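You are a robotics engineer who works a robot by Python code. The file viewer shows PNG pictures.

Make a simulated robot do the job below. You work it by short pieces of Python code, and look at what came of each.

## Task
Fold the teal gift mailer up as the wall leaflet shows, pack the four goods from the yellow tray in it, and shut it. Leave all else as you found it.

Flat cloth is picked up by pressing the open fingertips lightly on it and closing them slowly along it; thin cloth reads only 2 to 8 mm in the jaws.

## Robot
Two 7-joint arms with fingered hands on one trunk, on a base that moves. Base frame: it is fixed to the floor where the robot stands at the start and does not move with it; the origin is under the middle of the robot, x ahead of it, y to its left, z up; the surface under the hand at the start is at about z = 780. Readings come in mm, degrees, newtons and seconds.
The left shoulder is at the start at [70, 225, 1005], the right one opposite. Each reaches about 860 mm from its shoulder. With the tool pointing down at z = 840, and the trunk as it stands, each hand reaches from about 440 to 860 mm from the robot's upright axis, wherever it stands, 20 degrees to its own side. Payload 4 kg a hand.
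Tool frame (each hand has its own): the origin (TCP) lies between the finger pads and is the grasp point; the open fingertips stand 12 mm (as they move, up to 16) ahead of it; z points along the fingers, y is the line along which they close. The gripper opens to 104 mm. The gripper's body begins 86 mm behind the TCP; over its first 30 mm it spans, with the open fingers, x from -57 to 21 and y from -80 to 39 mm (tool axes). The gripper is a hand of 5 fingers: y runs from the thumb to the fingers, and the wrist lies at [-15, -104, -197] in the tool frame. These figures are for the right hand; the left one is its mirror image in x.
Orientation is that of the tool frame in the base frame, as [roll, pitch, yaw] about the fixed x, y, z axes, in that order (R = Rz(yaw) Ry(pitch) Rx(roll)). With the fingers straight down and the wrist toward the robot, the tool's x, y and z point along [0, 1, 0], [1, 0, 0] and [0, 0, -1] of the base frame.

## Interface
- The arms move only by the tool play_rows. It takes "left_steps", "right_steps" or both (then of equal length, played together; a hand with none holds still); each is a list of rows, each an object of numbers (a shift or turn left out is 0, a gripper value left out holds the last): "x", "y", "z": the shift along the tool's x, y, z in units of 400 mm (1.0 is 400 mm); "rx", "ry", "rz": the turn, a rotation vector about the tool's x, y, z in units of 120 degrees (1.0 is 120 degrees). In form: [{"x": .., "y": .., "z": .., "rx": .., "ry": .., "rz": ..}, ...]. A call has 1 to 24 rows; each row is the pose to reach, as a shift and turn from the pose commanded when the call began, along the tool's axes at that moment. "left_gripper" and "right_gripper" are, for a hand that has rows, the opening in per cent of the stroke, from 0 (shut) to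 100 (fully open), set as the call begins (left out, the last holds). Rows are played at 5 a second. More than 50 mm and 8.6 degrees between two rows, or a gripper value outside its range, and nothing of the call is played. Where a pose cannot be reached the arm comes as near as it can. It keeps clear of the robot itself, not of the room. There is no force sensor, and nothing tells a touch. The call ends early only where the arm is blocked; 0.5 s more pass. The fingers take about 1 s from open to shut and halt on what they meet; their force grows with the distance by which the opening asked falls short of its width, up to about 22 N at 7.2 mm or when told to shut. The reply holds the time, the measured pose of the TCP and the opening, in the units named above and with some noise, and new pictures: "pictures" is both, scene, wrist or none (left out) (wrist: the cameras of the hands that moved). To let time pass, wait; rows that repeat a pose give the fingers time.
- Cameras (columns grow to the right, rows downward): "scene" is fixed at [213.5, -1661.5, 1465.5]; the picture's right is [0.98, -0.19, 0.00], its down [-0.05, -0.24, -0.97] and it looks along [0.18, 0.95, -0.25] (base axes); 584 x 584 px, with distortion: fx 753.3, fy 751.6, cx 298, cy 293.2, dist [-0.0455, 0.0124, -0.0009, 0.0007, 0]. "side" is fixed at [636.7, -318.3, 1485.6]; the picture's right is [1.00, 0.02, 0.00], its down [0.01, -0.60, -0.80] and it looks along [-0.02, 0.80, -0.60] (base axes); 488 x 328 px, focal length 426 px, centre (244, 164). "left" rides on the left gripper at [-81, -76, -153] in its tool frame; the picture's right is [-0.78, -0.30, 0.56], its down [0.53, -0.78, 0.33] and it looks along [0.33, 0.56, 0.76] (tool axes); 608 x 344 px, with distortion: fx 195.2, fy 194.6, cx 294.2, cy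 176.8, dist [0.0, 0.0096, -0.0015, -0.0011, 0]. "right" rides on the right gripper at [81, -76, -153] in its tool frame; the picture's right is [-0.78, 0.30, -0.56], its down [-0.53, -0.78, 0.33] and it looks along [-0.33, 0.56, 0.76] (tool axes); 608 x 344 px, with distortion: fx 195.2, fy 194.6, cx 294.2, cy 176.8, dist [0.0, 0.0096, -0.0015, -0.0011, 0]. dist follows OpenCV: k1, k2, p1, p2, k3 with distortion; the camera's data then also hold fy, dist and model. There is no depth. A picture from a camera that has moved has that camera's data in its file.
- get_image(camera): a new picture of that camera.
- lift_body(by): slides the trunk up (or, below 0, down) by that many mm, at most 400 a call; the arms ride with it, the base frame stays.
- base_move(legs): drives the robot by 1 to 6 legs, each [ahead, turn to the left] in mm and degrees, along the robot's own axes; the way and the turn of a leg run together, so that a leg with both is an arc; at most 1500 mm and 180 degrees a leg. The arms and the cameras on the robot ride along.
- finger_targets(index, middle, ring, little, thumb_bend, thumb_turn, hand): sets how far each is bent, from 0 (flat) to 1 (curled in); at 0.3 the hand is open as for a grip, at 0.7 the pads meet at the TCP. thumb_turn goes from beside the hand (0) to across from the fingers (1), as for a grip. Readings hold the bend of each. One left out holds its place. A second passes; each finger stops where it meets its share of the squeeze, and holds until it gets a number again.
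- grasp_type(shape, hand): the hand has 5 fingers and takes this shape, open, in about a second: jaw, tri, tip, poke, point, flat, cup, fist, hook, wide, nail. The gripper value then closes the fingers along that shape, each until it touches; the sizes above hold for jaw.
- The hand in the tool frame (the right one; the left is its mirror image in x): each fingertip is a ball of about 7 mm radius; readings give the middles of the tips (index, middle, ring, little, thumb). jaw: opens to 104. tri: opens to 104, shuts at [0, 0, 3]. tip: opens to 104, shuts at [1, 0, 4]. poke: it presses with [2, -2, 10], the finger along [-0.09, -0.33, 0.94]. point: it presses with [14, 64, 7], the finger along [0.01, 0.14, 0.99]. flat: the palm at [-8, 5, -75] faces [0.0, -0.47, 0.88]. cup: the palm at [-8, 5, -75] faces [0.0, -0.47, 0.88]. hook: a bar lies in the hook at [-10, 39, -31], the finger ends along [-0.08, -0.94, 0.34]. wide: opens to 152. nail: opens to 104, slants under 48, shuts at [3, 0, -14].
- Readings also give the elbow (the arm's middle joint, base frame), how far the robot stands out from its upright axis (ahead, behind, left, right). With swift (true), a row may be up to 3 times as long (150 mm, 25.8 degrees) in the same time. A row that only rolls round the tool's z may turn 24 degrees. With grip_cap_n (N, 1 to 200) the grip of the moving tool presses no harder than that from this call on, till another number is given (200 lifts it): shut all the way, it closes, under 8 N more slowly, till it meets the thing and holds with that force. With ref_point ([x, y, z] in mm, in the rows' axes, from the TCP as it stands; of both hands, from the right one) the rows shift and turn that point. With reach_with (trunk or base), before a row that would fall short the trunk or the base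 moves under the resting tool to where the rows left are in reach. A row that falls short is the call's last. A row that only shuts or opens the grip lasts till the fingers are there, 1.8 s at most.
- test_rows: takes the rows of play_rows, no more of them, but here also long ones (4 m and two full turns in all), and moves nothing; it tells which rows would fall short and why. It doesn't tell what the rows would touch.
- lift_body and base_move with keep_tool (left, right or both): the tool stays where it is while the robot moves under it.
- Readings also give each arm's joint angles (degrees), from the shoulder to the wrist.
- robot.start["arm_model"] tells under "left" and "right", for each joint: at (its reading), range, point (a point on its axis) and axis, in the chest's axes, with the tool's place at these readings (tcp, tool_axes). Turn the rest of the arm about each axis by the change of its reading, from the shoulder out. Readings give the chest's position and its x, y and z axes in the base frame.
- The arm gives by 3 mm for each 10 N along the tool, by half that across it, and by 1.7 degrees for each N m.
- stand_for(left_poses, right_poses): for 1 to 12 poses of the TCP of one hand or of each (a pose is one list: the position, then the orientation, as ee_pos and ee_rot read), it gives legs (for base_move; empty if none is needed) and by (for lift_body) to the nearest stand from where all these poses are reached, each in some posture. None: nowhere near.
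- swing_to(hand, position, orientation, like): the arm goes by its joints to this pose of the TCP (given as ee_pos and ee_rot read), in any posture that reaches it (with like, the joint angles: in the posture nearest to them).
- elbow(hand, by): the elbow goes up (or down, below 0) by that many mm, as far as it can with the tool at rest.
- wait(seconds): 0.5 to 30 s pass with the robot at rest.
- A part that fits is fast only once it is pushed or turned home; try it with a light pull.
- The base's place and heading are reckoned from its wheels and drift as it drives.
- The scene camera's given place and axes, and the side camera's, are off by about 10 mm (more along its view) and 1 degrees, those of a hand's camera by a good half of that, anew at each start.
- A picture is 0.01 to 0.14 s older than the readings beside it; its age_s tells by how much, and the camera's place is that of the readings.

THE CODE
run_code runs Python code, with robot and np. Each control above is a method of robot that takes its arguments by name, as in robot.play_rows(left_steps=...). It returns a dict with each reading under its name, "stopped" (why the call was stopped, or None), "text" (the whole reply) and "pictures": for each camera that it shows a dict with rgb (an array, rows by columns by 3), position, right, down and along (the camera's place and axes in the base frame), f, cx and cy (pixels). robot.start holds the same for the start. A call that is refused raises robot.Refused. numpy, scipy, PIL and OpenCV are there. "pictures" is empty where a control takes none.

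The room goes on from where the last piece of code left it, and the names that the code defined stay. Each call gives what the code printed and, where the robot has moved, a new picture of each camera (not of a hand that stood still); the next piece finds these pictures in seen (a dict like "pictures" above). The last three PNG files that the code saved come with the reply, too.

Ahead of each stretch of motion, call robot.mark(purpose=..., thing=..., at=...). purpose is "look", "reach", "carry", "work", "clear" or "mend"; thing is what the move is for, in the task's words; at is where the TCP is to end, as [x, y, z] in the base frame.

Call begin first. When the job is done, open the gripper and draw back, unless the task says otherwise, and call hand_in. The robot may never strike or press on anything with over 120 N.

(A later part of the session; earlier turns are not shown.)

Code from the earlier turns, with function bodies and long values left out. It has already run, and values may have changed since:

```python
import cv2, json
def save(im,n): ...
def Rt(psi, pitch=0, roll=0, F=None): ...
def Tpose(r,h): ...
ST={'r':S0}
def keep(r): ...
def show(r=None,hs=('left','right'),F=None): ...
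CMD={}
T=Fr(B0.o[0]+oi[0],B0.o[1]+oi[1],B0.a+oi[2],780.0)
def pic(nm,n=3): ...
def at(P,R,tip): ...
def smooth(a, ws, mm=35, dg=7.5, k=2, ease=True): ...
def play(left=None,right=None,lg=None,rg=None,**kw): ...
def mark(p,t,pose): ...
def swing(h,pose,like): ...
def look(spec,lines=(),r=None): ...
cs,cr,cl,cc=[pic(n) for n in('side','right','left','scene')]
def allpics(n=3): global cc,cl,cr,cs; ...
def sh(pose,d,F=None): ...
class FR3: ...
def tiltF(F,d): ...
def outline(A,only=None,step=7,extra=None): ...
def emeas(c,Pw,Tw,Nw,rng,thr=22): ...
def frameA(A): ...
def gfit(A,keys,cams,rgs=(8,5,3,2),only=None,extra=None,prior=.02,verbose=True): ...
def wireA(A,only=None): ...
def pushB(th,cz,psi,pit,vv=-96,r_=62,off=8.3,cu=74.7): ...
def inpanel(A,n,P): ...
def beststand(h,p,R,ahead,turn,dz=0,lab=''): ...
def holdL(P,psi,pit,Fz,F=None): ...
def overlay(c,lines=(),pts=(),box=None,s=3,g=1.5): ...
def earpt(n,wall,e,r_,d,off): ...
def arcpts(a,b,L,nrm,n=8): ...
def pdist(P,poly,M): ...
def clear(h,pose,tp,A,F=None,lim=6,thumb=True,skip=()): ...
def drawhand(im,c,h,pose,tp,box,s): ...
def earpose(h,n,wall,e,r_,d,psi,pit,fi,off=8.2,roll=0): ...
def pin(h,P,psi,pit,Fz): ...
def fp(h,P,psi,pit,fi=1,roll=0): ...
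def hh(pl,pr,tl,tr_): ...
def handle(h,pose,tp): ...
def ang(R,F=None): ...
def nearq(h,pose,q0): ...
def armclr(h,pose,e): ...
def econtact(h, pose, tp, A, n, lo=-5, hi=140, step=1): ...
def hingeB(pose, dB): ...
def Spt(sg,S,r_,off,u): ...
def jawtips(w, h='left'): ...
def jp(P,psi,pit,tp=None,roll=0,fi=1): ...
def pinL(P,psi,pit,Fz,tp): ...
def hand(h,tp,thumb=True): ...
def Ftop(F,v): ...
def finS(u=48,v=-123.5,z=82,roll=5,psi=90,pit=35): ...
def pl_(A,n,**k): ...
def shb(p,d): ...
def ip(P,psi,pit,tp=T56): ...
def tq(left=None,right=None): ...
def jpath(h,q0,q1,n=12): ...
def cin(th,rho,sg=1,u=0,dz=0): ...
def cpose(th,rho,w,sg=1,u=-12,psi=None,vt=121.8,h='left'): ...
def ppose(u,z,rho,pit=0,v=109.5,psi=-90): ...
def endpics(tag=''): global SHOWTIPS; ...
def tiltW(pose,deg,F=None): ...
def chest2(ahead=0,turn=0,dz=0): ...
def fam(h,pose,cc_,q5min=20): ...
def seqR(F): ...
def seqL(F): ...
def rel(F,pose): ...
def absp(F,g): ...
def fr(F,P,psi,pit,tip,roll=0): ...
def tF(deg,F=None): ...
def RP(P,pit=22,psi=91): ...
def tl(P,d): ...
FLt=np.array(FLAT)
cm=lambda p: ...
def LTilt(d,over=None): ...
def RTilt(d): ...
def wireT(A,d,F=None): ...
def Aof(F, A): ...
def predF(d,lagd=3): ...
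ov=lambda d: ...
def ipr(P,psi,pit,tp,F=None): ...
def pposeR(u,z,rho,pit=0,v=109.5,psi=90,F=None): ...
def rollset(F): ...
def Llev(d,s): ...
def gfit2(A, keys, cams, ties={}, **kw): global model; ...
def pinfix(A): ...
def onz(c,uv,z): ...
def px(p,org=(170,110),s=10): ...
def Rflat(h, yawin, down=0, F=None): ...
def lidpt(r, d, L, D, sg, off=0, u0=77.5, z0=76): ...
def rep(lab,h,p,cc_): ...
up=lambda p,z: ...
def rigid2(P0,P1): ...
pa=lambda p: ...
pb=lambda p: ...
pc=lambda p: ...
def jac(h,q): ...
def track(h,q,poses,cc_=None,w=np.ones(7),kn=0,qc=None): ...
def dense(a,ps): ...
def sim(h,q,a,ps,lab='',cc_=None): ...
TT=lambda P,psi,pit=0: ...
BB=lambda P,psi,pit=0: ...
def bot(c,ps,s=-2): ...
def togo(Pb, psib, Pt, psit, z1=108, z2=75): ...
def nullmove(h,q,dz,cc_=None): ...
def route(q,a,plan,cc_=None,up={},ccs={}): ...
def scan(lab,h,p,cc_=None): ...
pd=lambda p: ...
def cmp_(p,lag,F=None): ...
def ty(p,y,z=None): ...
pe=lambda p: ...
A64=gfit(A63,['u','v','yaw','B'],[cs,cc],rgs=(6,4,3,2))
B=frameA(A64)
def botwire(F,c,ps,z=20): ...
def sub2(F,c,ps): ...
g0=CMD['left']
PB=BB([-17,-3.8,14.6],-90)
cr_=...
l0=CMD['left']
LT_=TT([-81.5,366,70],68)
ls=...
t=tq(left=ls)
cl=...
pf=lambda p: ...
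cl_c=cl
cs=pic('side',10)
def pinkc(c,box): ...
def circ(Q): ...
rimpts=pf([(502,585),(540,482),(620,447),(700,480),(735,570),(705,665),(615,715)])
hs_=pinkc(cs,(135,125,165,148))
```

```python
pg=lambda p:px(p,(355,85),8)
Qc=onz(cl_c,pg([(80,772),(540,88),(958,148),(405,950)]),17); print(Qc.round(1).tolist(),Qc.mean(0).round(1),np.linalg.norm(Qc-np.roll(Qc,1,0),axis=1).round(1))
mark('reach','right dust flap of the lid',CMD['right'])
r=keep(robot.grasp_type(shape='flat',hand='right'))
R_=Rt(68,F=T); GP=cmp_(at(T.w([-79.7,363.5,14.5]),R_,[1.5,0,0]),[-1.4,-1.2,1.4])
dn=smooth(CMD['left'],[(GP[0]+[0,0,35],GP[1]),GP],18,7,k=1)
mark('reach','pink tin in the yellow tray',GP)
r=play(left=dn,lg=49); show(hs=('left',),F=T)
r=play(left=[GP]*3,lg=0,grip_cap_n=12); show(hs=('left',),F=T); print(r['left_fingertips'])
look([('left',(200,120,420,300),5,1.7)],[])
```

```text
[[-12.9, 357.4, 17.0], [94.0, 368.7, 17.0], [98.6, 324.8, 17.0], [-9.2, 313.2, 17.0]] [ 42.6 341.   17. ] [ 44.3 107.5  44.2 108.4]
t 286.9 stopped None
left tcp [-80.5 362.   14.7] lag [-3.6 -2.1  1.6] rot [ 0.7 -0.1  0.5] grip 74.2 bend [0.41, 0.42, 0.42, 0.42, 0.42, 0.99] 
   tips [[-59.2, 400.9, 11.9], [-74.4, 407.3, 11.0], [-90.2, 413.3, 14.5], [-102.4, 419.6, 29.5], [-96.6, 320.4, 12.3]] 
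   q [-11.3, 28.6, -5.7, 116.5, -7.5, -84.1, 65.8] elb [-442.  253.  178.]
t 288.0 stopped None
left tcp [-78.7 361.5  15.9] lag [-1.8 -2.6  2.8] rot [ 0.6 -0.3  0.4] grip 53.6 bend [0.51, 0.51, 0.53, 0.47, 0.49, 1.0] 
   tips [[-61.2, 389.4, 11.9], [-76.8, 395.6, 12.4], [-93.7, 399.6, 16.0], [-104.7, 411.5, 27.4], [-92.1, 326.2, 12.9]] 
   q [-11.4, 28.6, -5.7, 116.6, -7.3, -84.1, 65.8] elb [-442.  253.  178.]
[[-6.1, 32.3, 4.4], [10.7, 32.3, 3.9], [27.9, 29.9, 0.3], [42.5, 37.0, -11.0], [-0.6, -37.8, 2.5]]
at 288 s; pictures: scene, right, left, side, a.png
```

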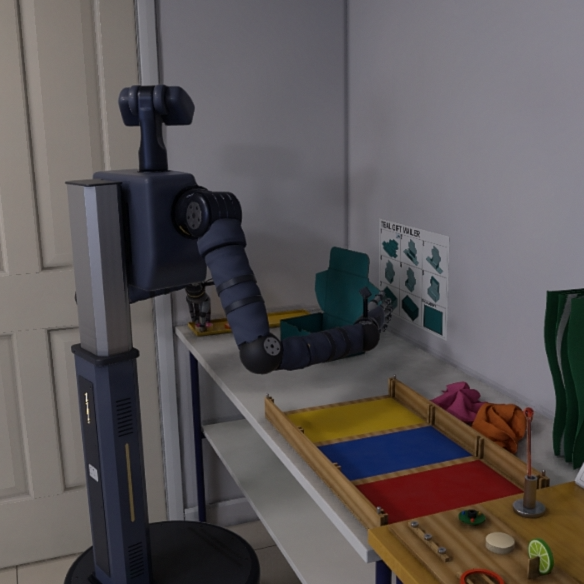

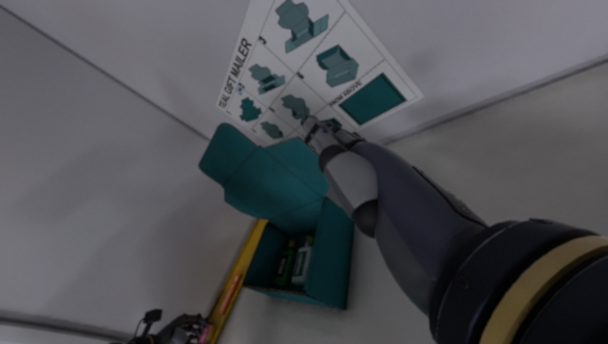

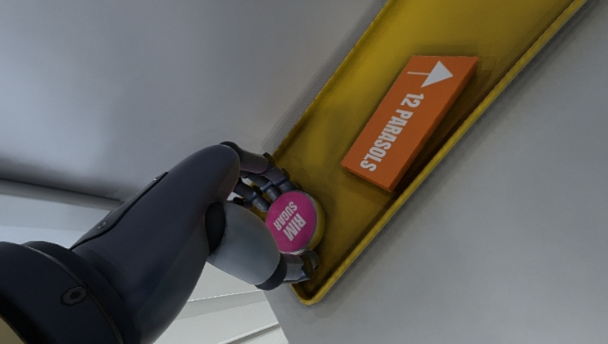

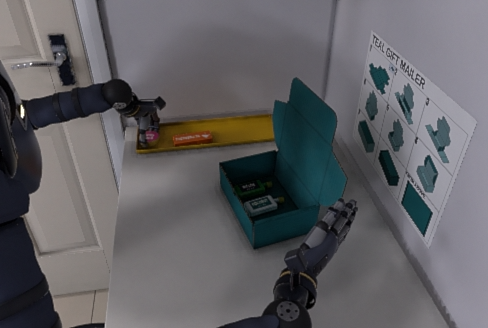

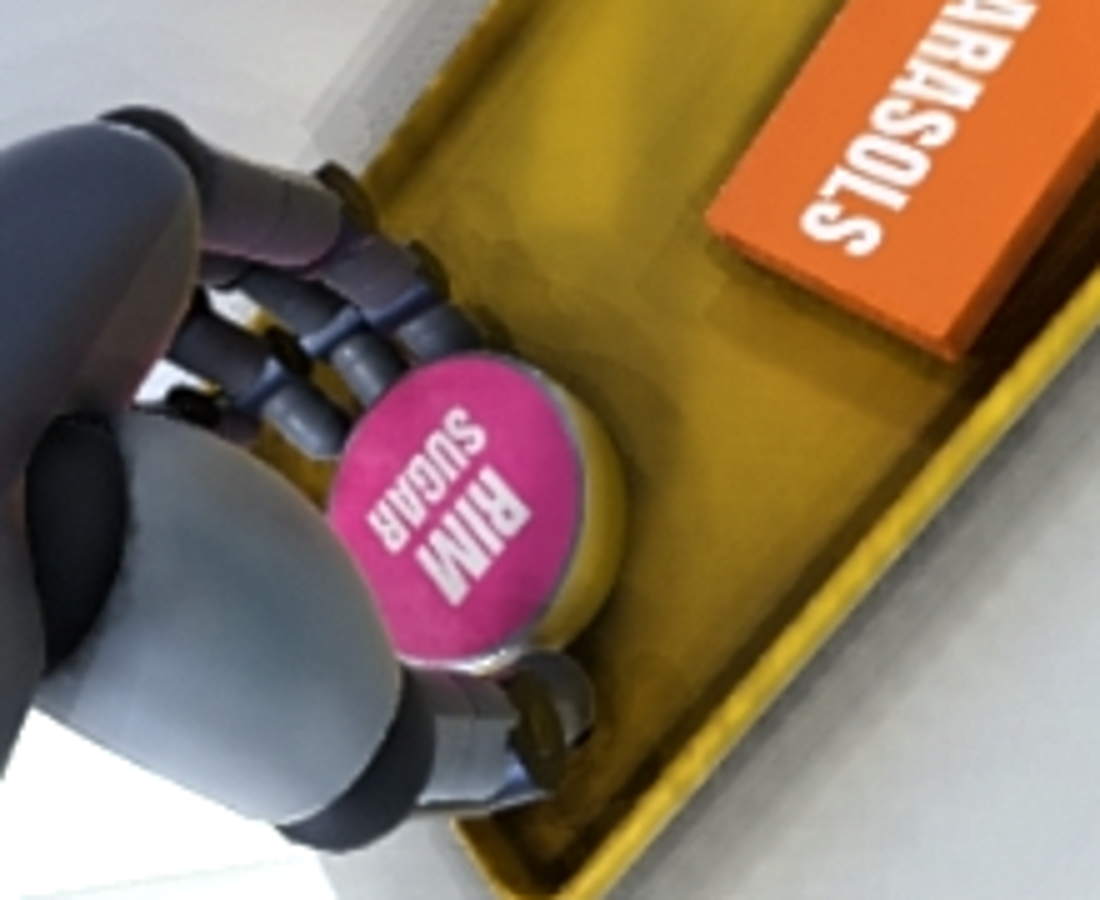

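```python
allpics(); A65=gfit(A64,['u','v','yaw','B'],[cs,cc],rgs=(4,3,2)); Ar=gfit(A64,['u','v','yaw','B'],[cr,cs],rgs=(4,3,2))
A65['v']=(A65['v']+Ar['v'])/2; B=frameA(A65)
g0=CMD['left']; PT_=BB([-2,-61,14.4],0)
cr_=smooth(g0,[(g0[0]+[0,0,60],g0[1]),TT([70,170,116],35),BB([-4,-50,112],2),BB([-2,-61,85],0),BB([-2,-61,30],0)],36,7.8,k=1)+[BB([-2,-61,19],0),PT_]
print(len(cr_),[x for x in [clear('left',p,jawtips(58),A65,lim=12) for p in cr_] if x]); print([B.l(p[0]).round().tolist() for p in cr_])
sim('left',ST['r']['left_joint angles'],g0,cr_,'tin'); t=tq(left=cr_); print(t)
if 'every row' in t:
    mark('carry','pink tin into the mailer',PT_)
    r=play(left=cr_); show(hs=('left',))
    look([('left',(180,80,450,320),4,2.5),('side',(210,120,330,260),7,2.5),('right',(220,200,380,330),7,2.5)],[])
```

```text
u=194.5±0.4 v=28.5±0.5 yaw=11.6±0.1 B=85.2±0.1 n [135, 93] med 0.36
u=196.2±0.3 v=29.2±0.4 yaw=11.6±0.1 B=85.6±0.1 n [99, 134] med 0.44
20 [['WALL 25'], ['WALL 29'], ['floor:i8 7', 'table:i8 9'], ['floor:i8 2', 'table:i8 4']]
[[-198.0, 383.0, 33.0], [-196.0, 379.0, 68.0], [-182.0, 349.0, 80.0], [-167.0, 317.0, 86.0], [-152.0, 286.0, 92.0], [-136.0, 254.0, 98.0], [-121.0, 222.0, 105.0], [-106.0, 190.0, 111.0], [-91.0, 158.0, 115.0], [-77.0, 125.0, 115.0], [-63.0, 92.0, 115.0], [-50.0, 59.0, 114.0], [-36.0, 26.0, 113.0], [-22.0, -7.0, 113.0], [-8.0, -40.0, 110.0], [-2.0, -59.0, 84.0], [-2.0, -61.0, 48.0], [-2.0, -61.0, 30.0], [-2.0, -61.0, 19.0], [-2.0, -61.0, 14.0]]
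tin        q [ 31  -7 -50  72  -7 -70  46] mg 16(j2) |q6|min 70 err 0.0 elb [-169.  117.  193.] vmax 267 zmin 164 clr [ 90 135]
every row is in reach
t 292.4 stopped None
left tcp [  0.5 -62.   14.4] lag [ 2.5 -1.   0. ] rot [ 0.4 -0.5  0.5] grip 49.4 bend [0.51, 0.52, 0.56, 0.44, 0.51, 1.0] 
   tips [[31.6, -67.3, 10.7], [31.8, -50.6, 10.2], [25.4, -34.1, 15.3], [43.8, -19.9, 28.3], [-34.9, -61.6, 12.0]] 
   q [41.4, -1.5, -67.5, 71.0, 4.8, -70.6, 60.4] elb [-295.  194.  224.]
at 292 s; pictures: scene, left, side, a.png, b.png, c.png
```

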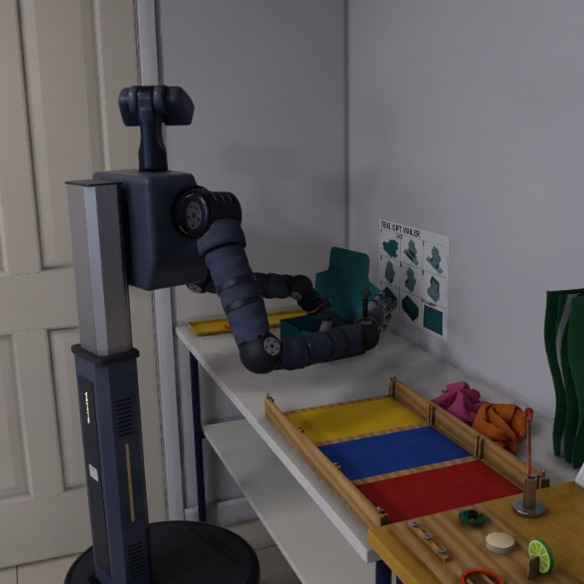

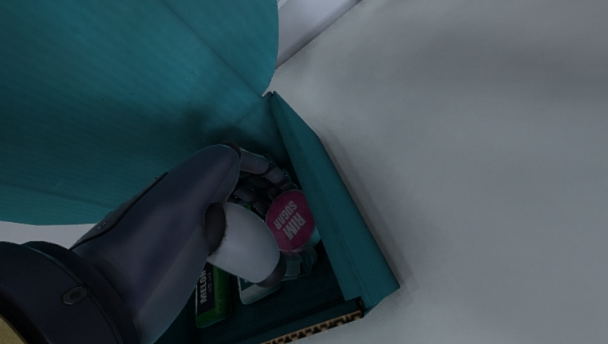

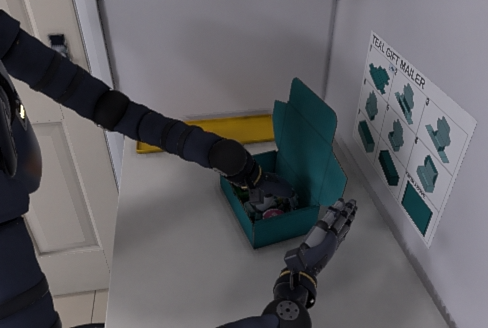

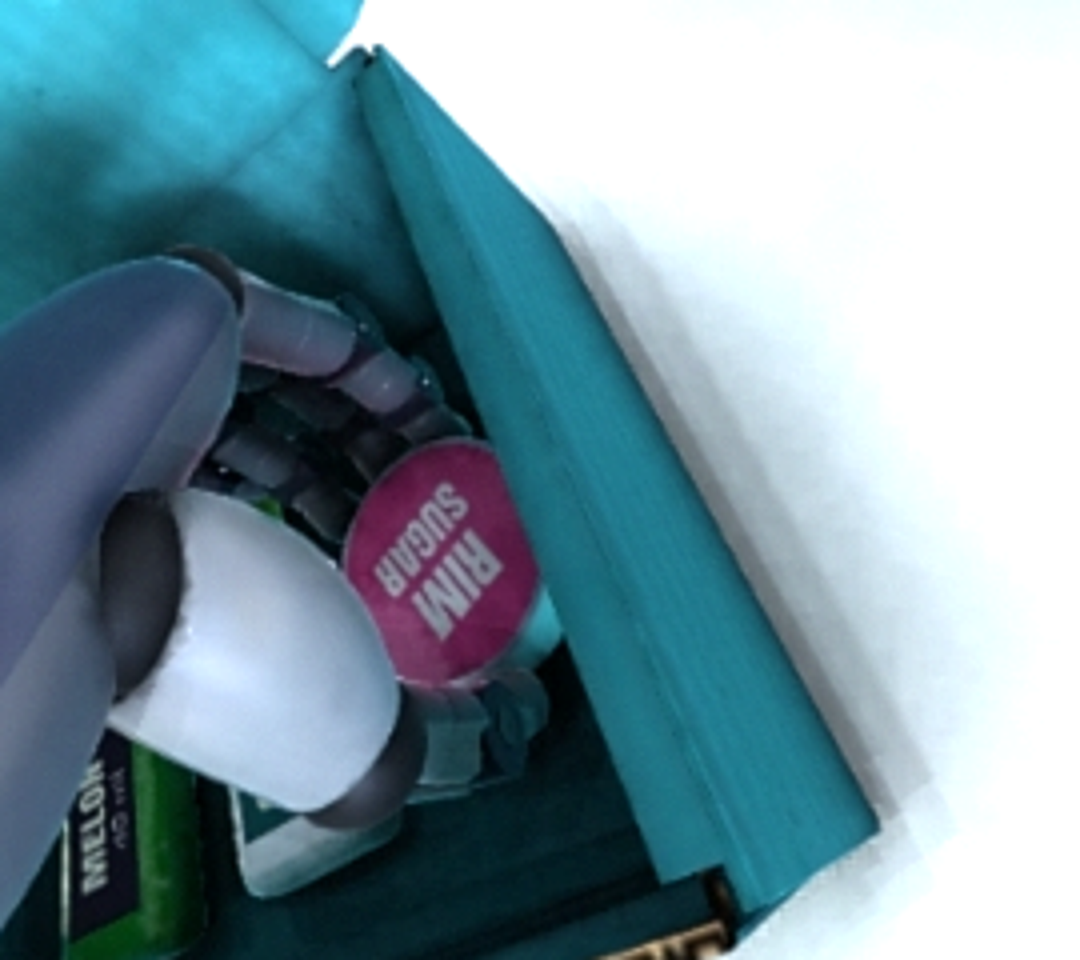

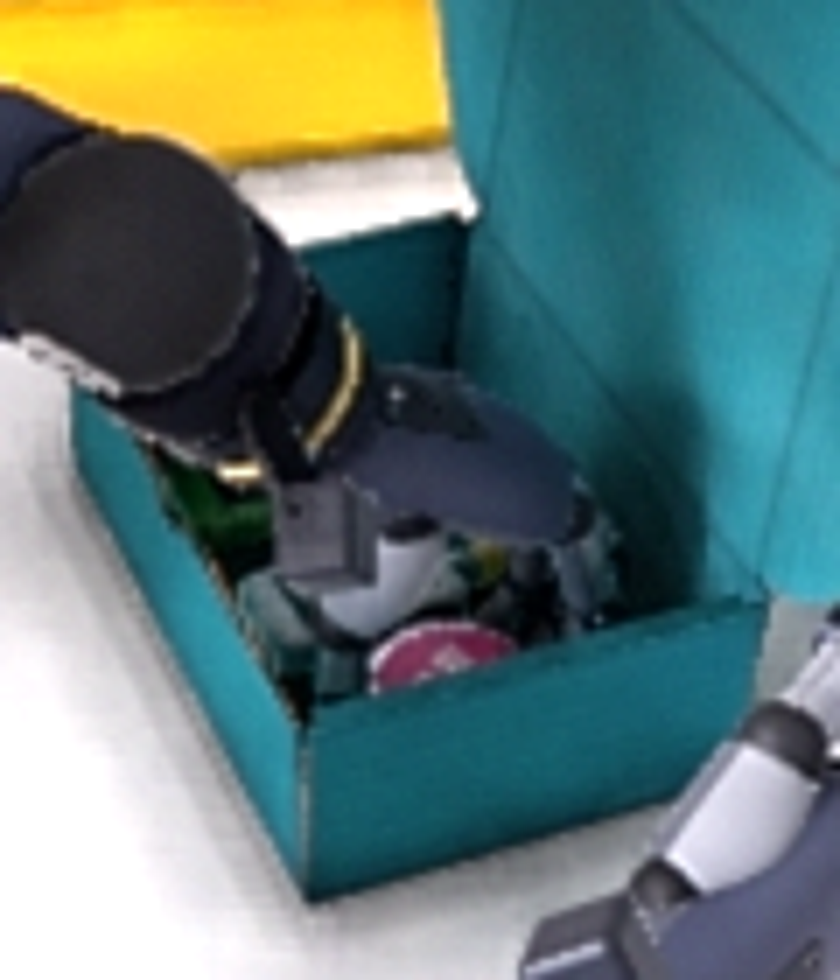

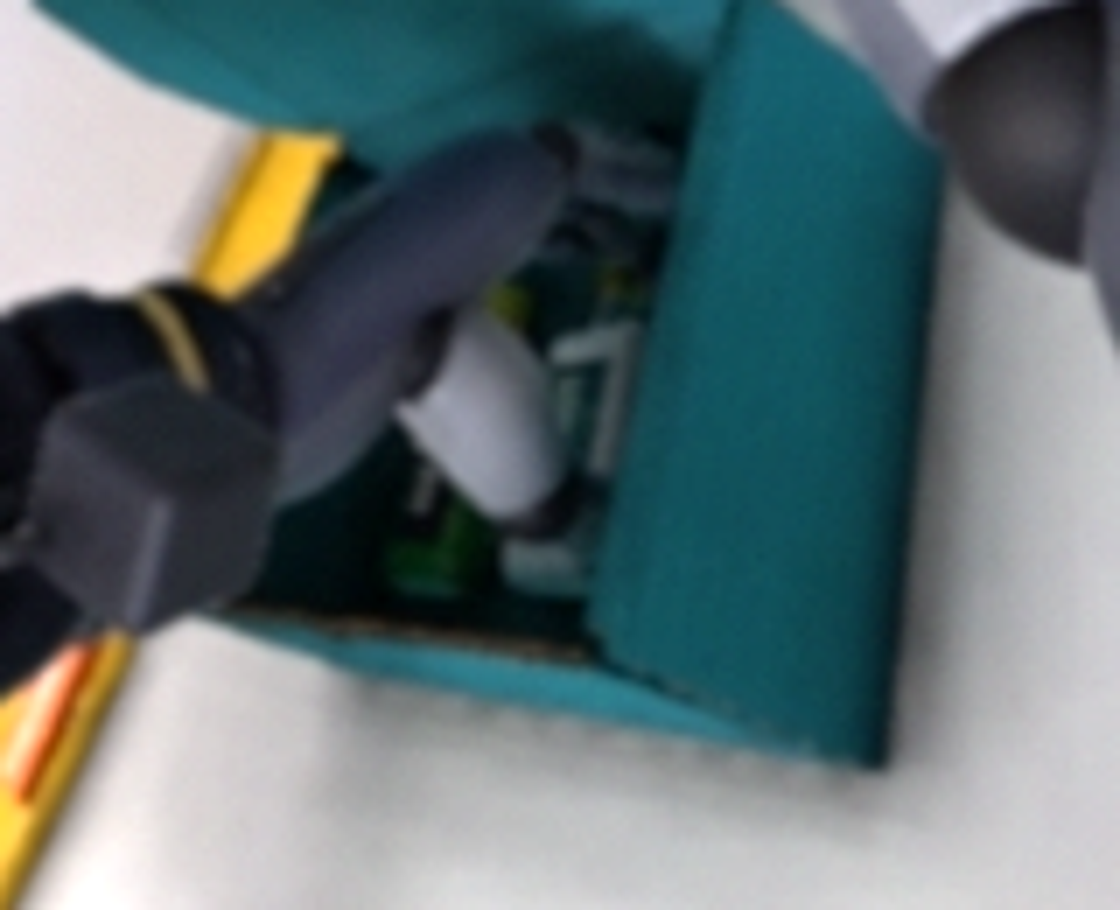

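```python
l0=CMD['left']; RC=Rt(5.9,F=T); LC=at(T.w([42.3,340,62]),RC,[6,0,0]); GC=at(T.w([42.3,340,12.5]),RC,[6,0,0])
ls=[sh(l0,[-2,0,0])]*2+smooth(sh(l0,[-2,0,0]),[BB([-3,-61,70],0),BB([-6,-45,108],0),TT([100,190,110],8),LC],42,8.2,k=1)
print(len(ls),[x for x in [clear('left',p,jawtips(68),A65,lim=10) for p in ls[2:]] if x])
PC=BB([-20,26,30],-90)
cr_=smooth(GC,[(GC[0]+[0,0,55],GC[1]),TT([100,220,112],-25),BB([-22,60,114],-82),BB([-20,26,100],-90),PC],36,7.8,k=1)
for dz in(0,-25,-40):
    q=np.array(ST['r']['left_joint angles'])
    if dz: q=nullmove('left',q,dz)
    print(dz); q=sim('left',q,l0,ls+[GC],'carton'); sim('left',q,GC,cr_,'place')
```

```text
15 []
0
carton     q [ 24  57 -50  99  38 -42  31] mg 22(j2) |q6|min 42 err 0.0 elb [-355.  399.  296.] vmax 411 zmin 222 clr [-5 -3]
place      q [ 52  14 -65  61  85 -65 -65] mg 37(j2) |q6|min 43 err 0.0 elb [-126.  259.  275.] vmax 411 zmin 275 clr [-1 -3]
-25
carton     q [ 10  45 -25  99  37 -52  14] mg 17(j2) |q6|min 52 err 0.0 elb [-372.  351.  234.] vmax 365 zmin 192 clr [-6 43]
place      q [ 46  10 -52  61  74 -72 -67] mg 33(j2) |q6|min 53 err 0.0 elb [-136.  236.  249.] vmax 366 zmin 237 clr [-7 42]
-40
carton     q [  4  24  -1  99  30 -65  -9] mg 8(j2) |q6|min 65 err 0.0 elb [-359.  255.  166.] vmax 268 zmin 156 clr [77 70]
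place      q [ 40   4 -35  61  59 -81 -71] mg 27(j6) |q6|min 66 err 0.0 elb [-144.  198.  225.] vmax 277 zmin 167 clr [78 70]
at 292 s; pictures: none, as the robot has not moved
```

```python
MID=TT([112,165,110],9)
ls=[sh(l0,[-2,0,0])]*2+smooth(sh(l0,[-2,0,0]),[BB([-3,-61,70],0),BB([-6,-45,108],0),MID],42,8.2,k=1)
sim('left',ST['r']['left_joint angles'],l0,ls,'mid')
mark('reach','orange carton in the yellow tray',LC)
r=play(left=ls,lg=45); show(hs=('left',),F=T)
qc=nearq('left',LC,np.array([4,26,-2,104,30,-72,-6])); print(qc[1].round(),T.l(qc[2]).round())
for p,e in jpath('left',r['left_joint angles'],qc[1],8): print(T.l(p[0]).round(),ang(p[1],T),T.l(e).round(),armclr('left',p,e),clear('left',p,jawtips(68),A65,lim=25))
look([('side',(210,120,330,260),7,2.5)],[])
```

```text
mid        q [ 37  35 -54 111  24 -77  48] mg 22(j2) |q6|min 71 err 0.0 elb [-242.  341.  252.] vmax 341 zmin 222 clr [35 67]
t 294.9 stopped None
left tcp [115.2 165.3 107.5] lag [ 3.2  0.3 -2.5] rot [ 0.6 -0.4  0.3] grip 68.4 bend [0.44, 0.44, 0.44, 0.43, 0.44, 0.99] 
   tips [[156.7, 166.0, 104.1], [153.9, 183.1, 104.5], [152.1, 199.9, 107.2], [152.1, 214.8, 121.3], [72.7, 158.5, 104.4]] 
   q [37.2, 34.7, -53.8, 110.4, 22.8, -77.3, 47.8] elb [-244.  339.  249.]
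[  6.  26.  -1. 105.  31. -72.  -5.] [-354.  271.  174.]
[115. 165. 109.] [9.4 0.6 0.5] [-241.  339.  250.] (37, 69) []
[117. 177. 111.] [ 7.9  0.5 -0.4] [-253.  330.  235.] (37, 78) []
[115. 195. 109.] [ 6.7  0.4 -1.2] [-266.  321.  222.] (42, 87) []
[110. 216. 105.] [ 5.9  0.5 -1.6] [-281.  312.  210.] (50, 96) []
[102. 241.  98.] [ 5.4  0.5 -1.8] [-298.  302.  199.] (61, 106) []
[ 88. 270.  89.] [ 5.3  0.5 -1.6] [-315.  292.  189.] (72, 116) []
[ 68. 301.  76.] [ 5.4  0.4 -1. ] [-334.  282.  181.] (77, 98) []
[ 43. 334.  62.] [ 5.9 -0.  -0. ] [-354.  271.  174.] (75, 70) []
at 295 s; pictures: scene, left, side, a.png
```

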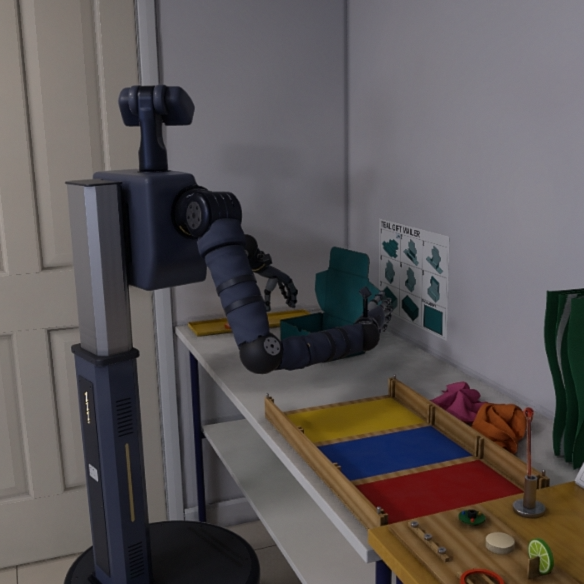

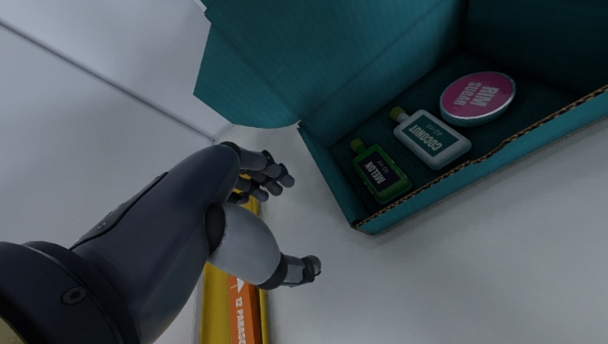

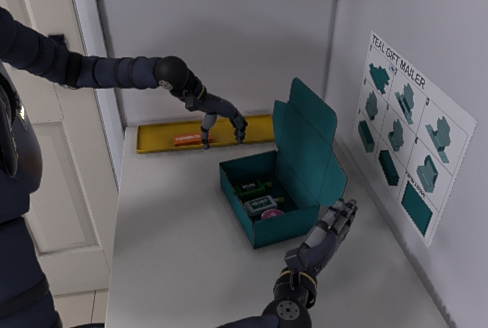

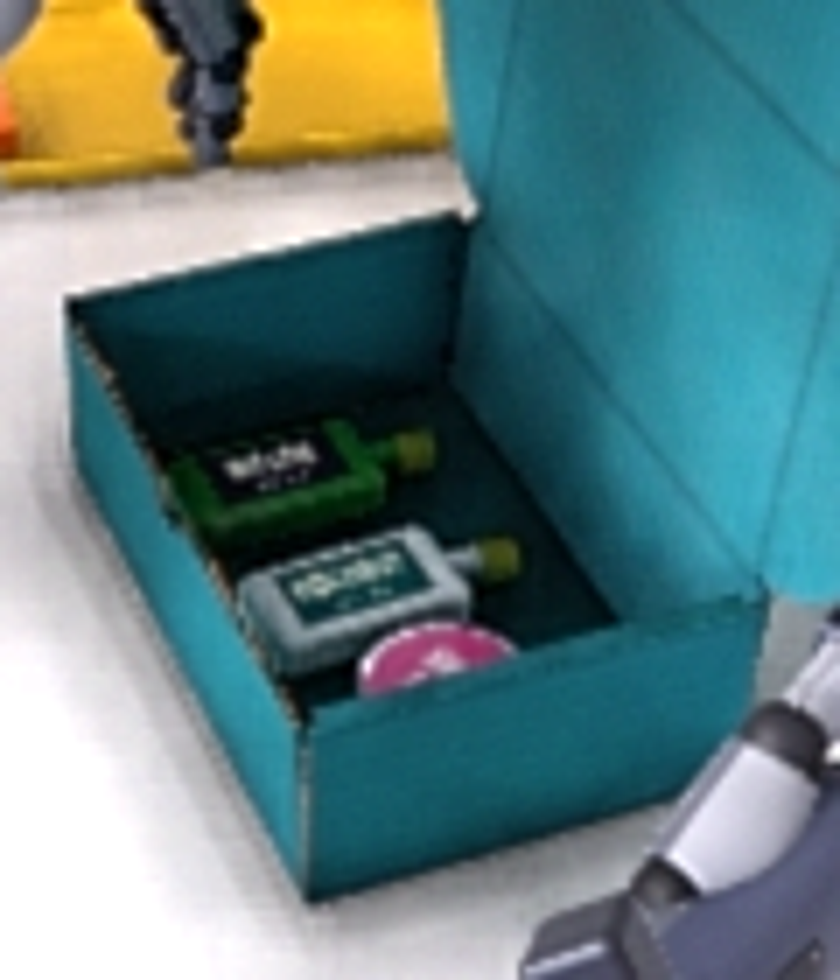

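```python
cl_d=pic('left',6); cs=pic('side',6)
A66=gfit(A65,['u','v','yaw','B','F'],[cl_d,cs],rgs=(5,3,2))
print('tin',circ(B.l(T.w(onz(cl_d,pinkc(cl_d,(430,60,530,130)),17)))))
mark('reach','orange carton in the yellow tray',GC)
r=swing('left',LC,qc[1]); show(hs=('left',),F=T)
lag=T.R.T@(Tpose(r,'left')[0]-LC[0]); lag=np.clip(lag,-3,3)*.7+[-.8,0,.3]
GCc=cmp_(GC,lag); dn=smooth(CMD['left'],[(GCc[0]+[0,0,30],GCc[1]),GCc],13,7,k=1); print(len(dn))
r=play(left=dn,lg=81); show(hs=('left',),F=T); print(r['left_fingertips'])
look([('left',(200,80,450,344),4,1.7)],[])
```

```text
u=196.6±0.5 v=30.8±0.2 yaw=11.6±0.1 B=85.7±0.1 F=87.4±0.4 n [40, 128] med 0.35
tin (array([ -0.7, -62. ]), np.float64(26.4))
t 297.0 stopped None
left tcp [ 42.3 334.8  62.4] lag [-0.6  0.8  0.4] rot [-0.   0.2  0. ] grip 68.4 bend [0.44, 0.44, 0.44, 0.43, 0.44, 0.99] 
   tips [[83.7, 333.0, 58.6], [82.0, 350.2, 58.8], [81.1, 367.1, 61.4], [82.3, 382.1, 75.2], [-0.6, 330.5, 59.9]] 
   q [6.1, 27.2, -1.1, 105.2, 31.8, -72.4, -4.4] elb [-353.  275.  173.]
5
t 298.6 stopped None
left tcp [ 44.8 332.4  12.1] lag [ 0.6 -1.1  0.2] rot [-0.   0.2  0. ] grip 121.9 bend [0.25, 0.25, 0.24, 0.21, 0.0, 0.98] 
   tips [[112.7, 333.4, 13.3], [112.2, 349.9, 12.4], [110.9, 368.0, 18.4], [102.8, 381.1, 35.7], [-24.3, 325.7, 16.4]] 
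   q [4.4, 25.3, -2.9, 98.6, 30.2, -64.4, -6.9] elb [-358.  264.  171.]
[[-6.0, 67.7, -1.4], [10.5, 68.9, -0.5], [28.6, 69.4, -6.5], [42.5, 62.7, -23.8], [0.5, -69.4, -4.1]]
at 299 s; pictures: scene, left, side, a.png
```

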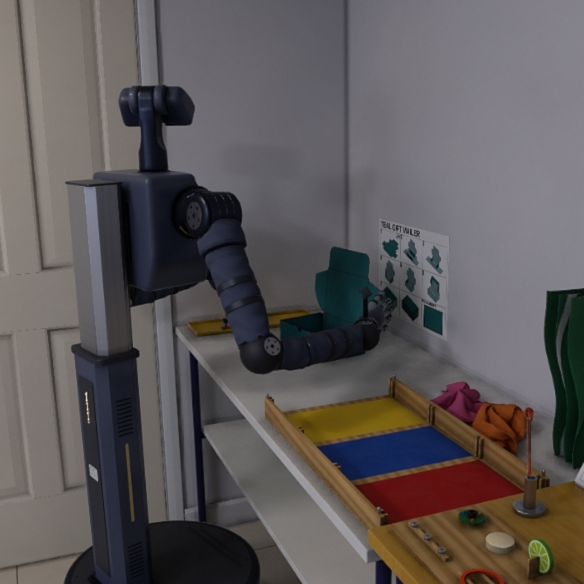

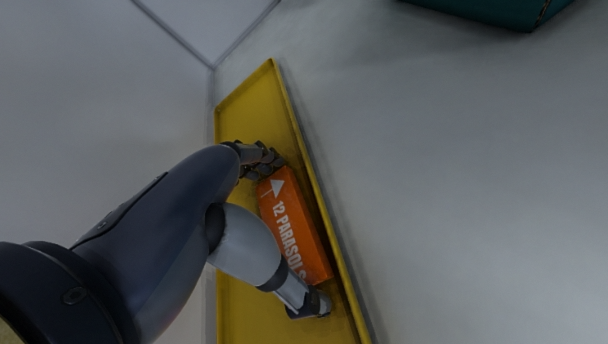

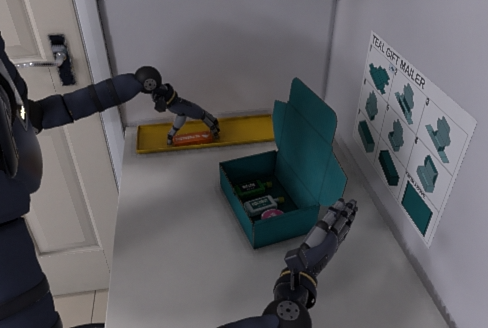

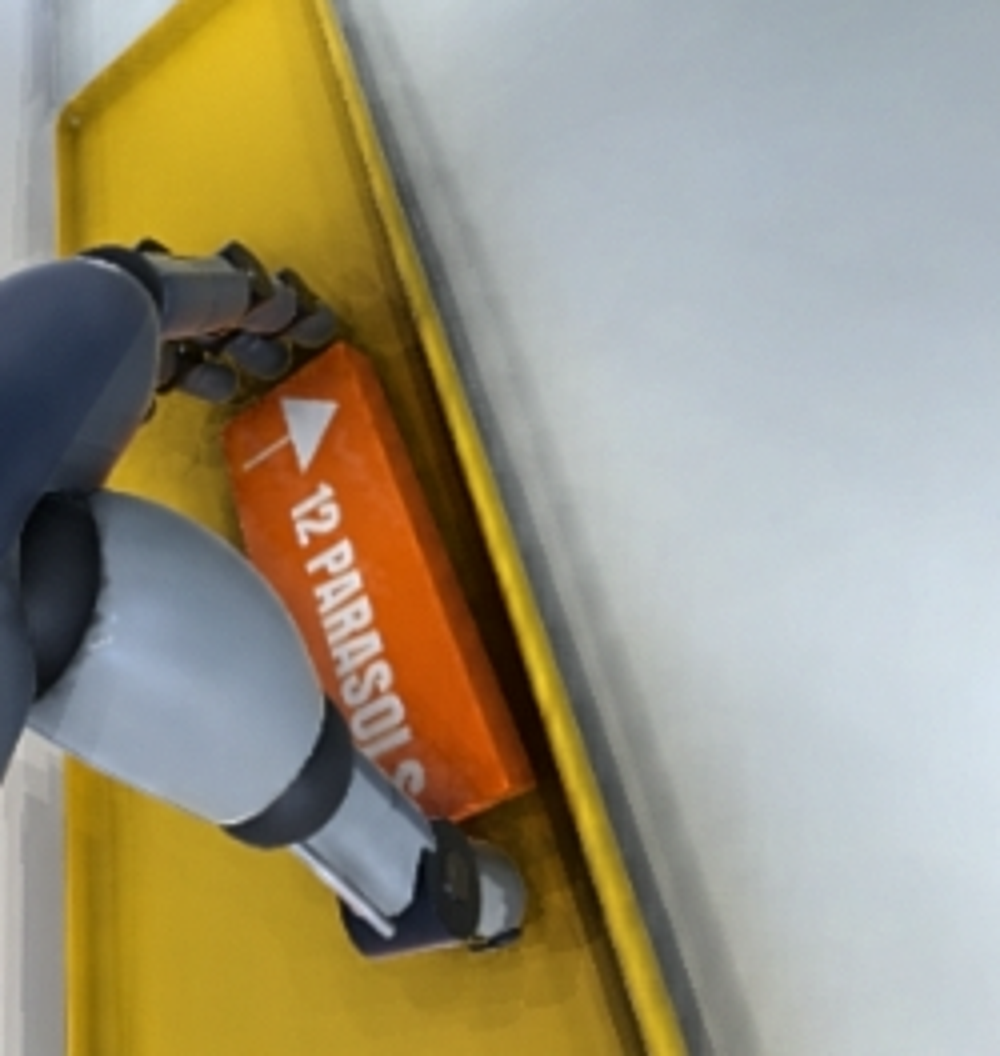

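```python
G2=(GCc[0]+T.R@[-1.5,1,1.2],GCc[1])
r=play(left=[G2]*3,lg=0,grip_cap_n=10); show(hs=('left',),F=T); print(r['left_fingertips'])
look([('left',(200,80,450,344),4,1.7)],[])
```

```text
t 299.7 stopped None
left tcp [ 44.9 333.4  14.7] lag [ 2.3 -1.1  1.6] rot [ 0.  -0.   0.1] grip 110.7 bend [0.29, 0.3, 0.32, 0.43, 0.13, 0.97] 
   tips [[107.4, 333.5, 13.7], [101.8, 350.2, 11.8], [98.8, 367.3, 14.5], [85.6, 380.2, 27.3], [-19.1, 326.8, 16.6]] 
   q [4.1, 25.6, -2.6, 99.2, 30.4, -64.4, -6.9] elb [-360.  263.  170.]
[[-6.4, 62.1, 1.0], [10.8, 58.3, 2.9], [28.1, 57.1, 0.2], [42.3, 45.3, -12.6], [0.2, -64.4, -1.9]]
at 300 s; pictures: scene, left, side, a.png
```

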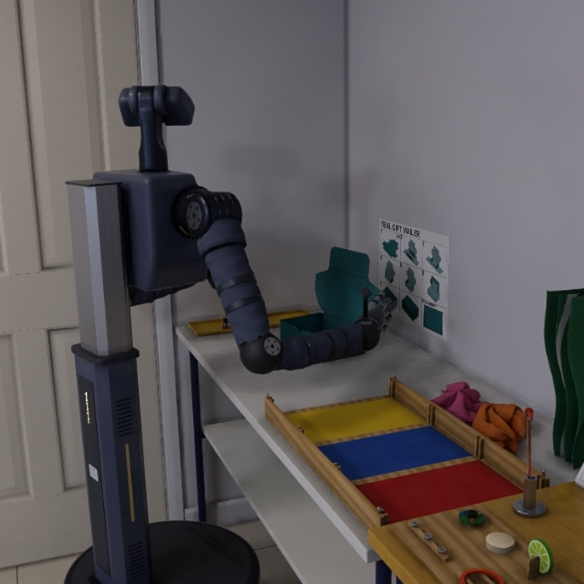

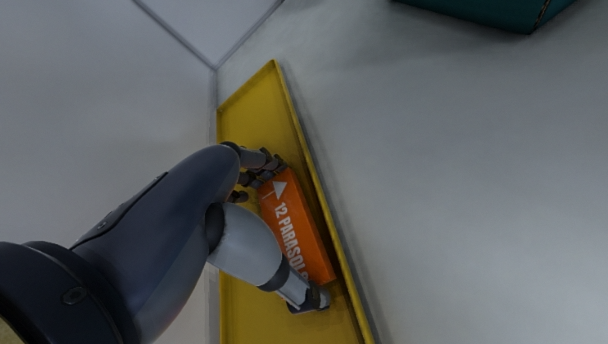

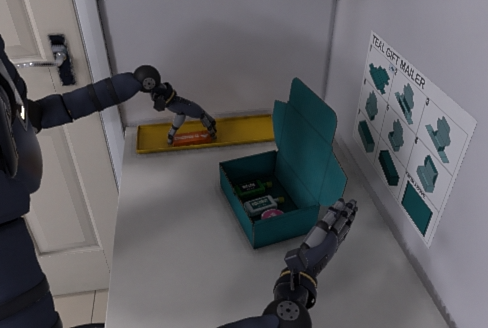

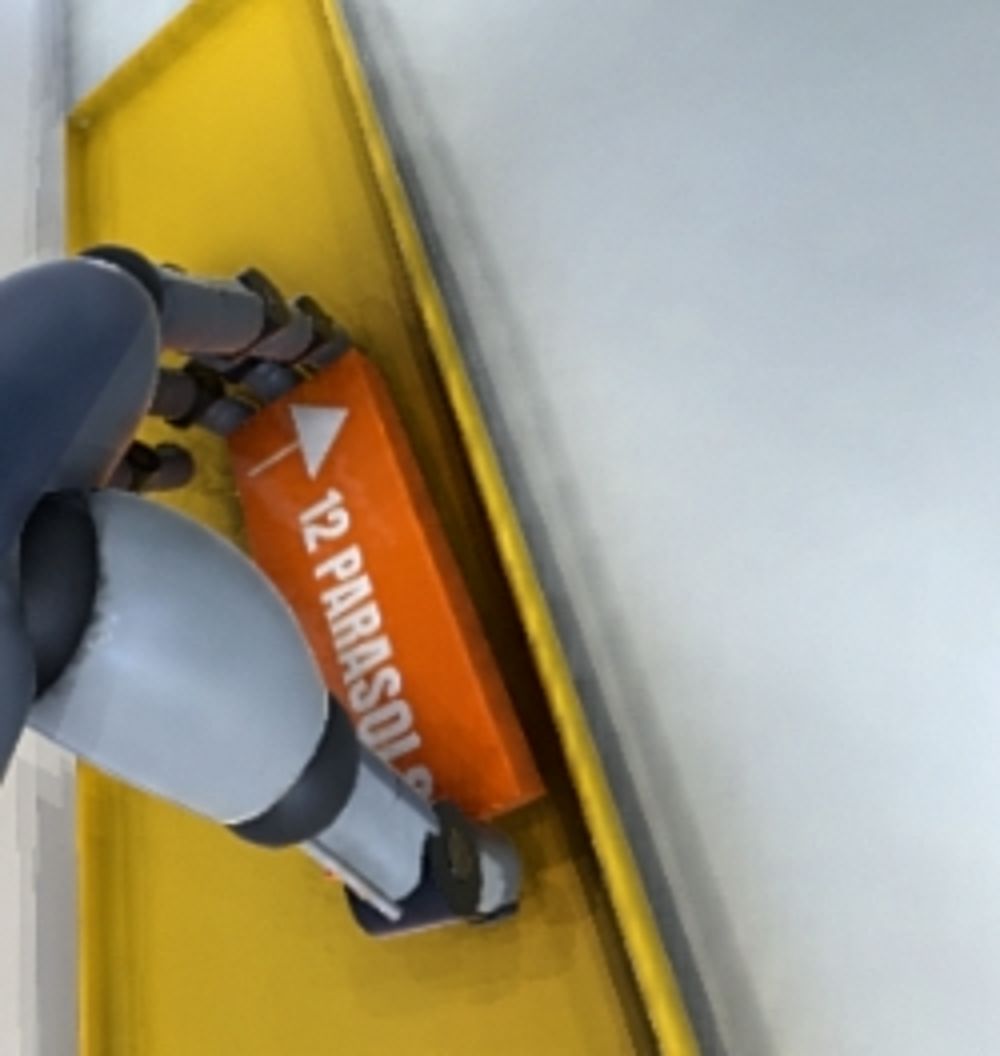

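```python
g0=CMD['left']; U1=(g0[0]+[0,0,32],g0[1])
mark('carry','orange carton into the mailer',BB([-22,26,32],-90))
r=play(left=[(g0[0]+[0,0,10],g0[1]),U1]); show(hs=('left',),F=T); print(r['left_fingertips'])
look([('left',(200,80,450,344),4,1.7),('side',(150,90,240,160),11,1.7)],[])
```

```text
t 300.5 stopped None
left tcp [ 44.  332.7  45.6] lag [ 1.3 -1.8  0.5] rot [ 0.  -0.   0.1] grip 107.5 bend [0.3, 0.31, 0.31, 0.36, 0.38, 0.97] 
   tips [[103.3, 332.7, 43.6], [100.2, 349.8, 41.6], [99.2, 367.2, 45.0], [92.9, 380.7, 62.4], [-17.0, 325.1, 45.8]] 
   q [5.3, 26.7, -2.0, 103.3, 31.0, -69.3, -4.8] elb [-357.  274.  174.]
[[-6.3, 59.0, 2.0], [11.1, 57.7, 4.0], [28.5, 58.5, 0.6], [42.6, 53.7, -16.8], [-1.2, -61.5, -0.2]]
at 301 s; pictures: scene, left, side, a.png, b.png
```

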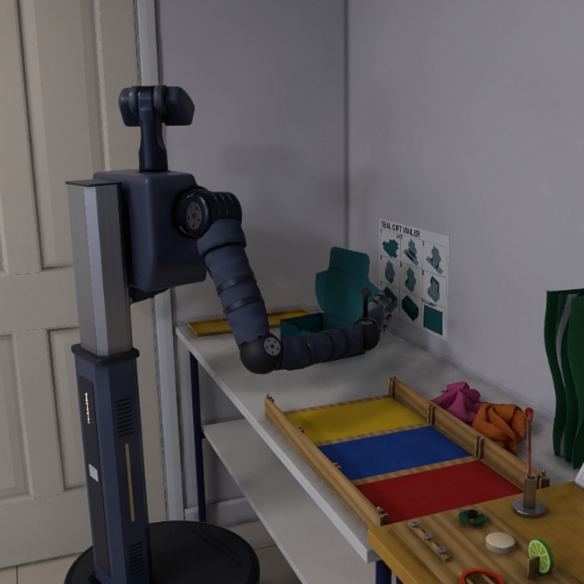

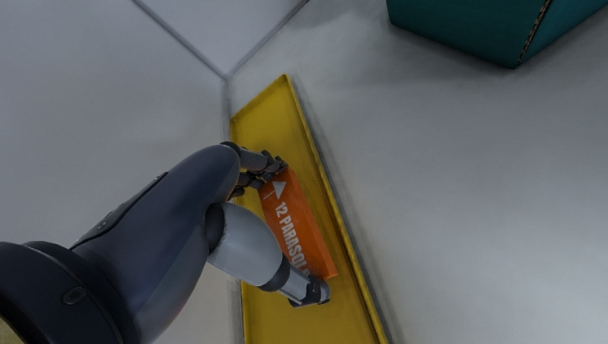

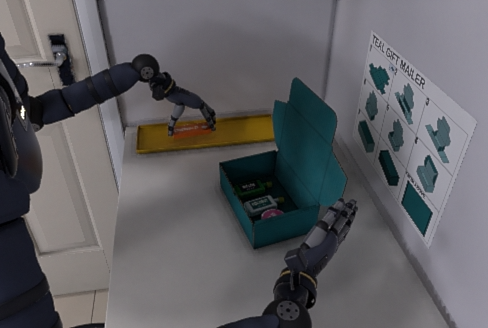

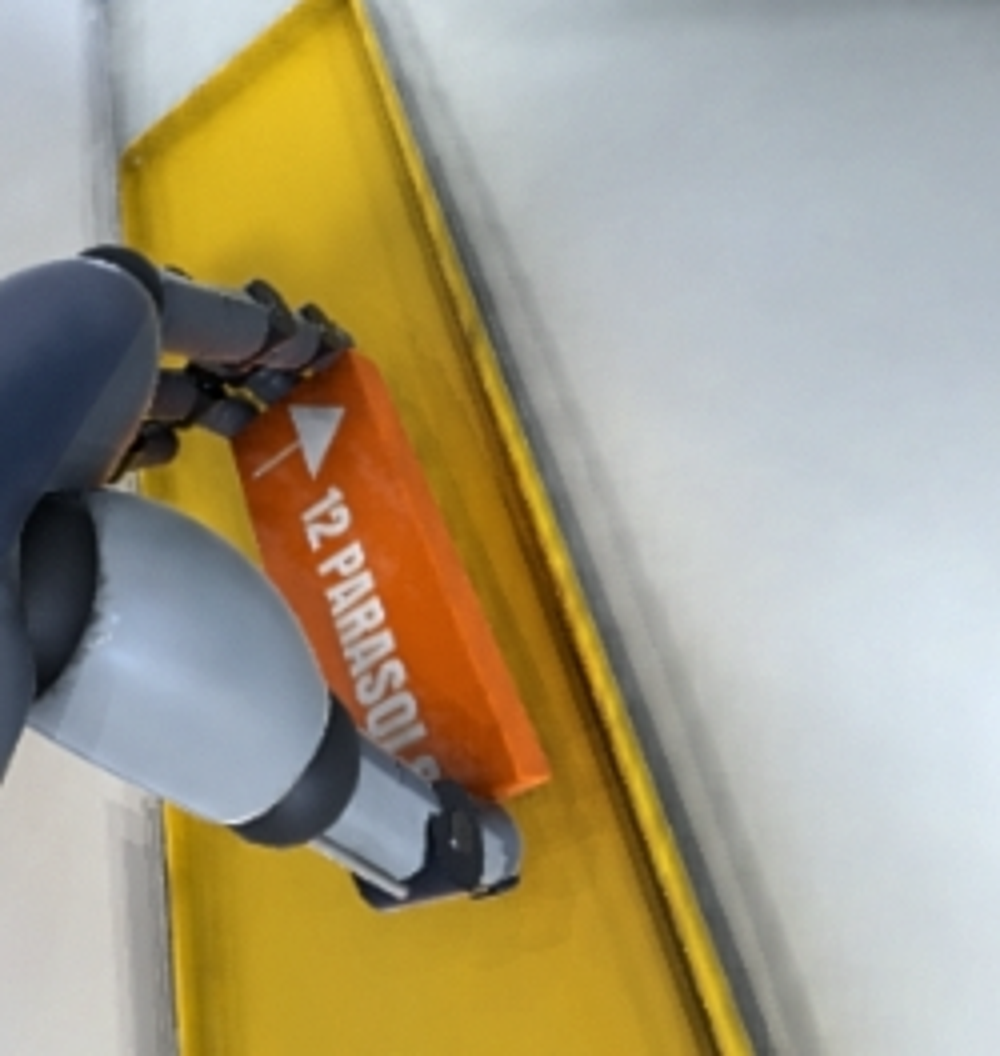

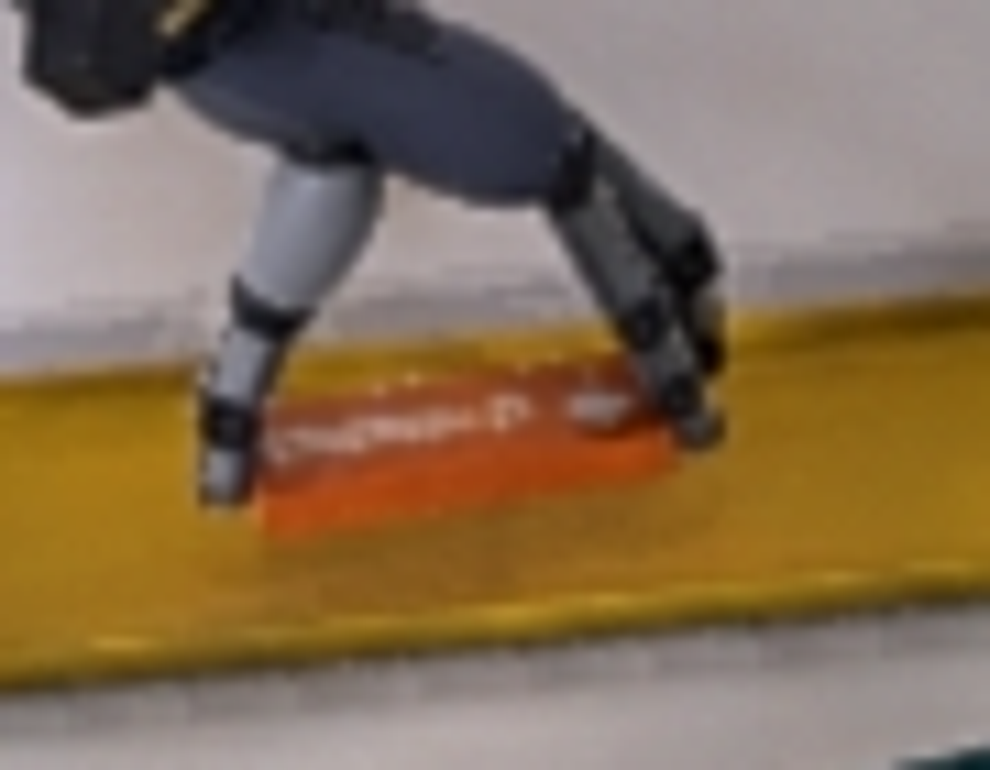

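```python
A66={**A66,'v':29.8,'u':195.8}; B=frameA(A66)
g0=CMD['left']; PC=BB([-26,16,32.3],-90)
cr_=smooth(g0,[(g0[0]+[0,0,30],g0[1]),TT([100,220,118],-25),BB([-28,50,120],-84),BB([-26,16,106],-90),BB([-26,16,48],-90)],32,7.4,k=1)+[BB([-26,16,37],-90),PC]
print(len(cr_),[x for x in [clear('left',p,jawtips(108),A66,lim=12) for p in cr_] if x]); print([B.l(p[0]).round().tolist() for p in cr_])
sim('left',ST['r']['left_joint angles'],g0,cr_,'carton'); t=tq(left=cr_); print(t)
if 'every row' in t:
    mark('carry','orange carton into the mailer',PC)
    r=play(left=cr_); show(hs=('left',))
    look([('left',(180,80,450,344),4,2.5),('side',(210,120,330,260),7,2.5),('right',(220,200,380,330),7,2.5)],[])
```

```text
18 []
[[-88.0, 328.0, 62.0], [-83.0, 309.0, 82.0], [-76.0, 282.0, 92.0], [-69.0, 254.0, 101.0], [-61.0, 227.0, 111.0], [-55.0, 201.0, 117.0], [-51.0, 177.0, 118.0], [-47.0, 155.0, 119.0], [-43.0, 132.0, 119.0], [-38.0, 109.0, 119.0], [-34.0, 86.0, 120.0], [-30.0, 63.0, 120.0], [-27.0, 36.0, 114.0], [-26.0, 17.0, 93.0], [-26.0, 16.0, 63.0], [-26.0, 16.0, 48.0], [-26.0, 16.0, 37.0], [-26.0, 16.0, 32.0]]
carton     q [ 40   4 -37  63  60 -80 -68] mg 26(j6) |q6|min 71 err 0.0 elb [-145.  199.  222.] vmax 286 zmin 174 clr [70 70]
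every row is in reach
t 304.7 stopped None
left tcp [-24.3  14.3  32.6] lag [ 1.7 -1.7  0.3] rot [-0.3  0.  -0.1] grip 107.0 bend [0.32, 0.32, 0.32, 0.36, 0.37, 0.97] 
   tips [[-30.4, -43.7, 29.6], [-13.5, -43.2, 29.4], [3.2, -43.0, 31.9], [18.2, -39.4, 49.7], [-24.5, 77.6, 32.4]] 
   q [41.3, 5.4, -40.2, 62.7, 62.8, -78.4, -67.6] elb [-297.  242.  226.]
at 305 s; pictures: scene, left, side, a.png, b.png, c.png
```

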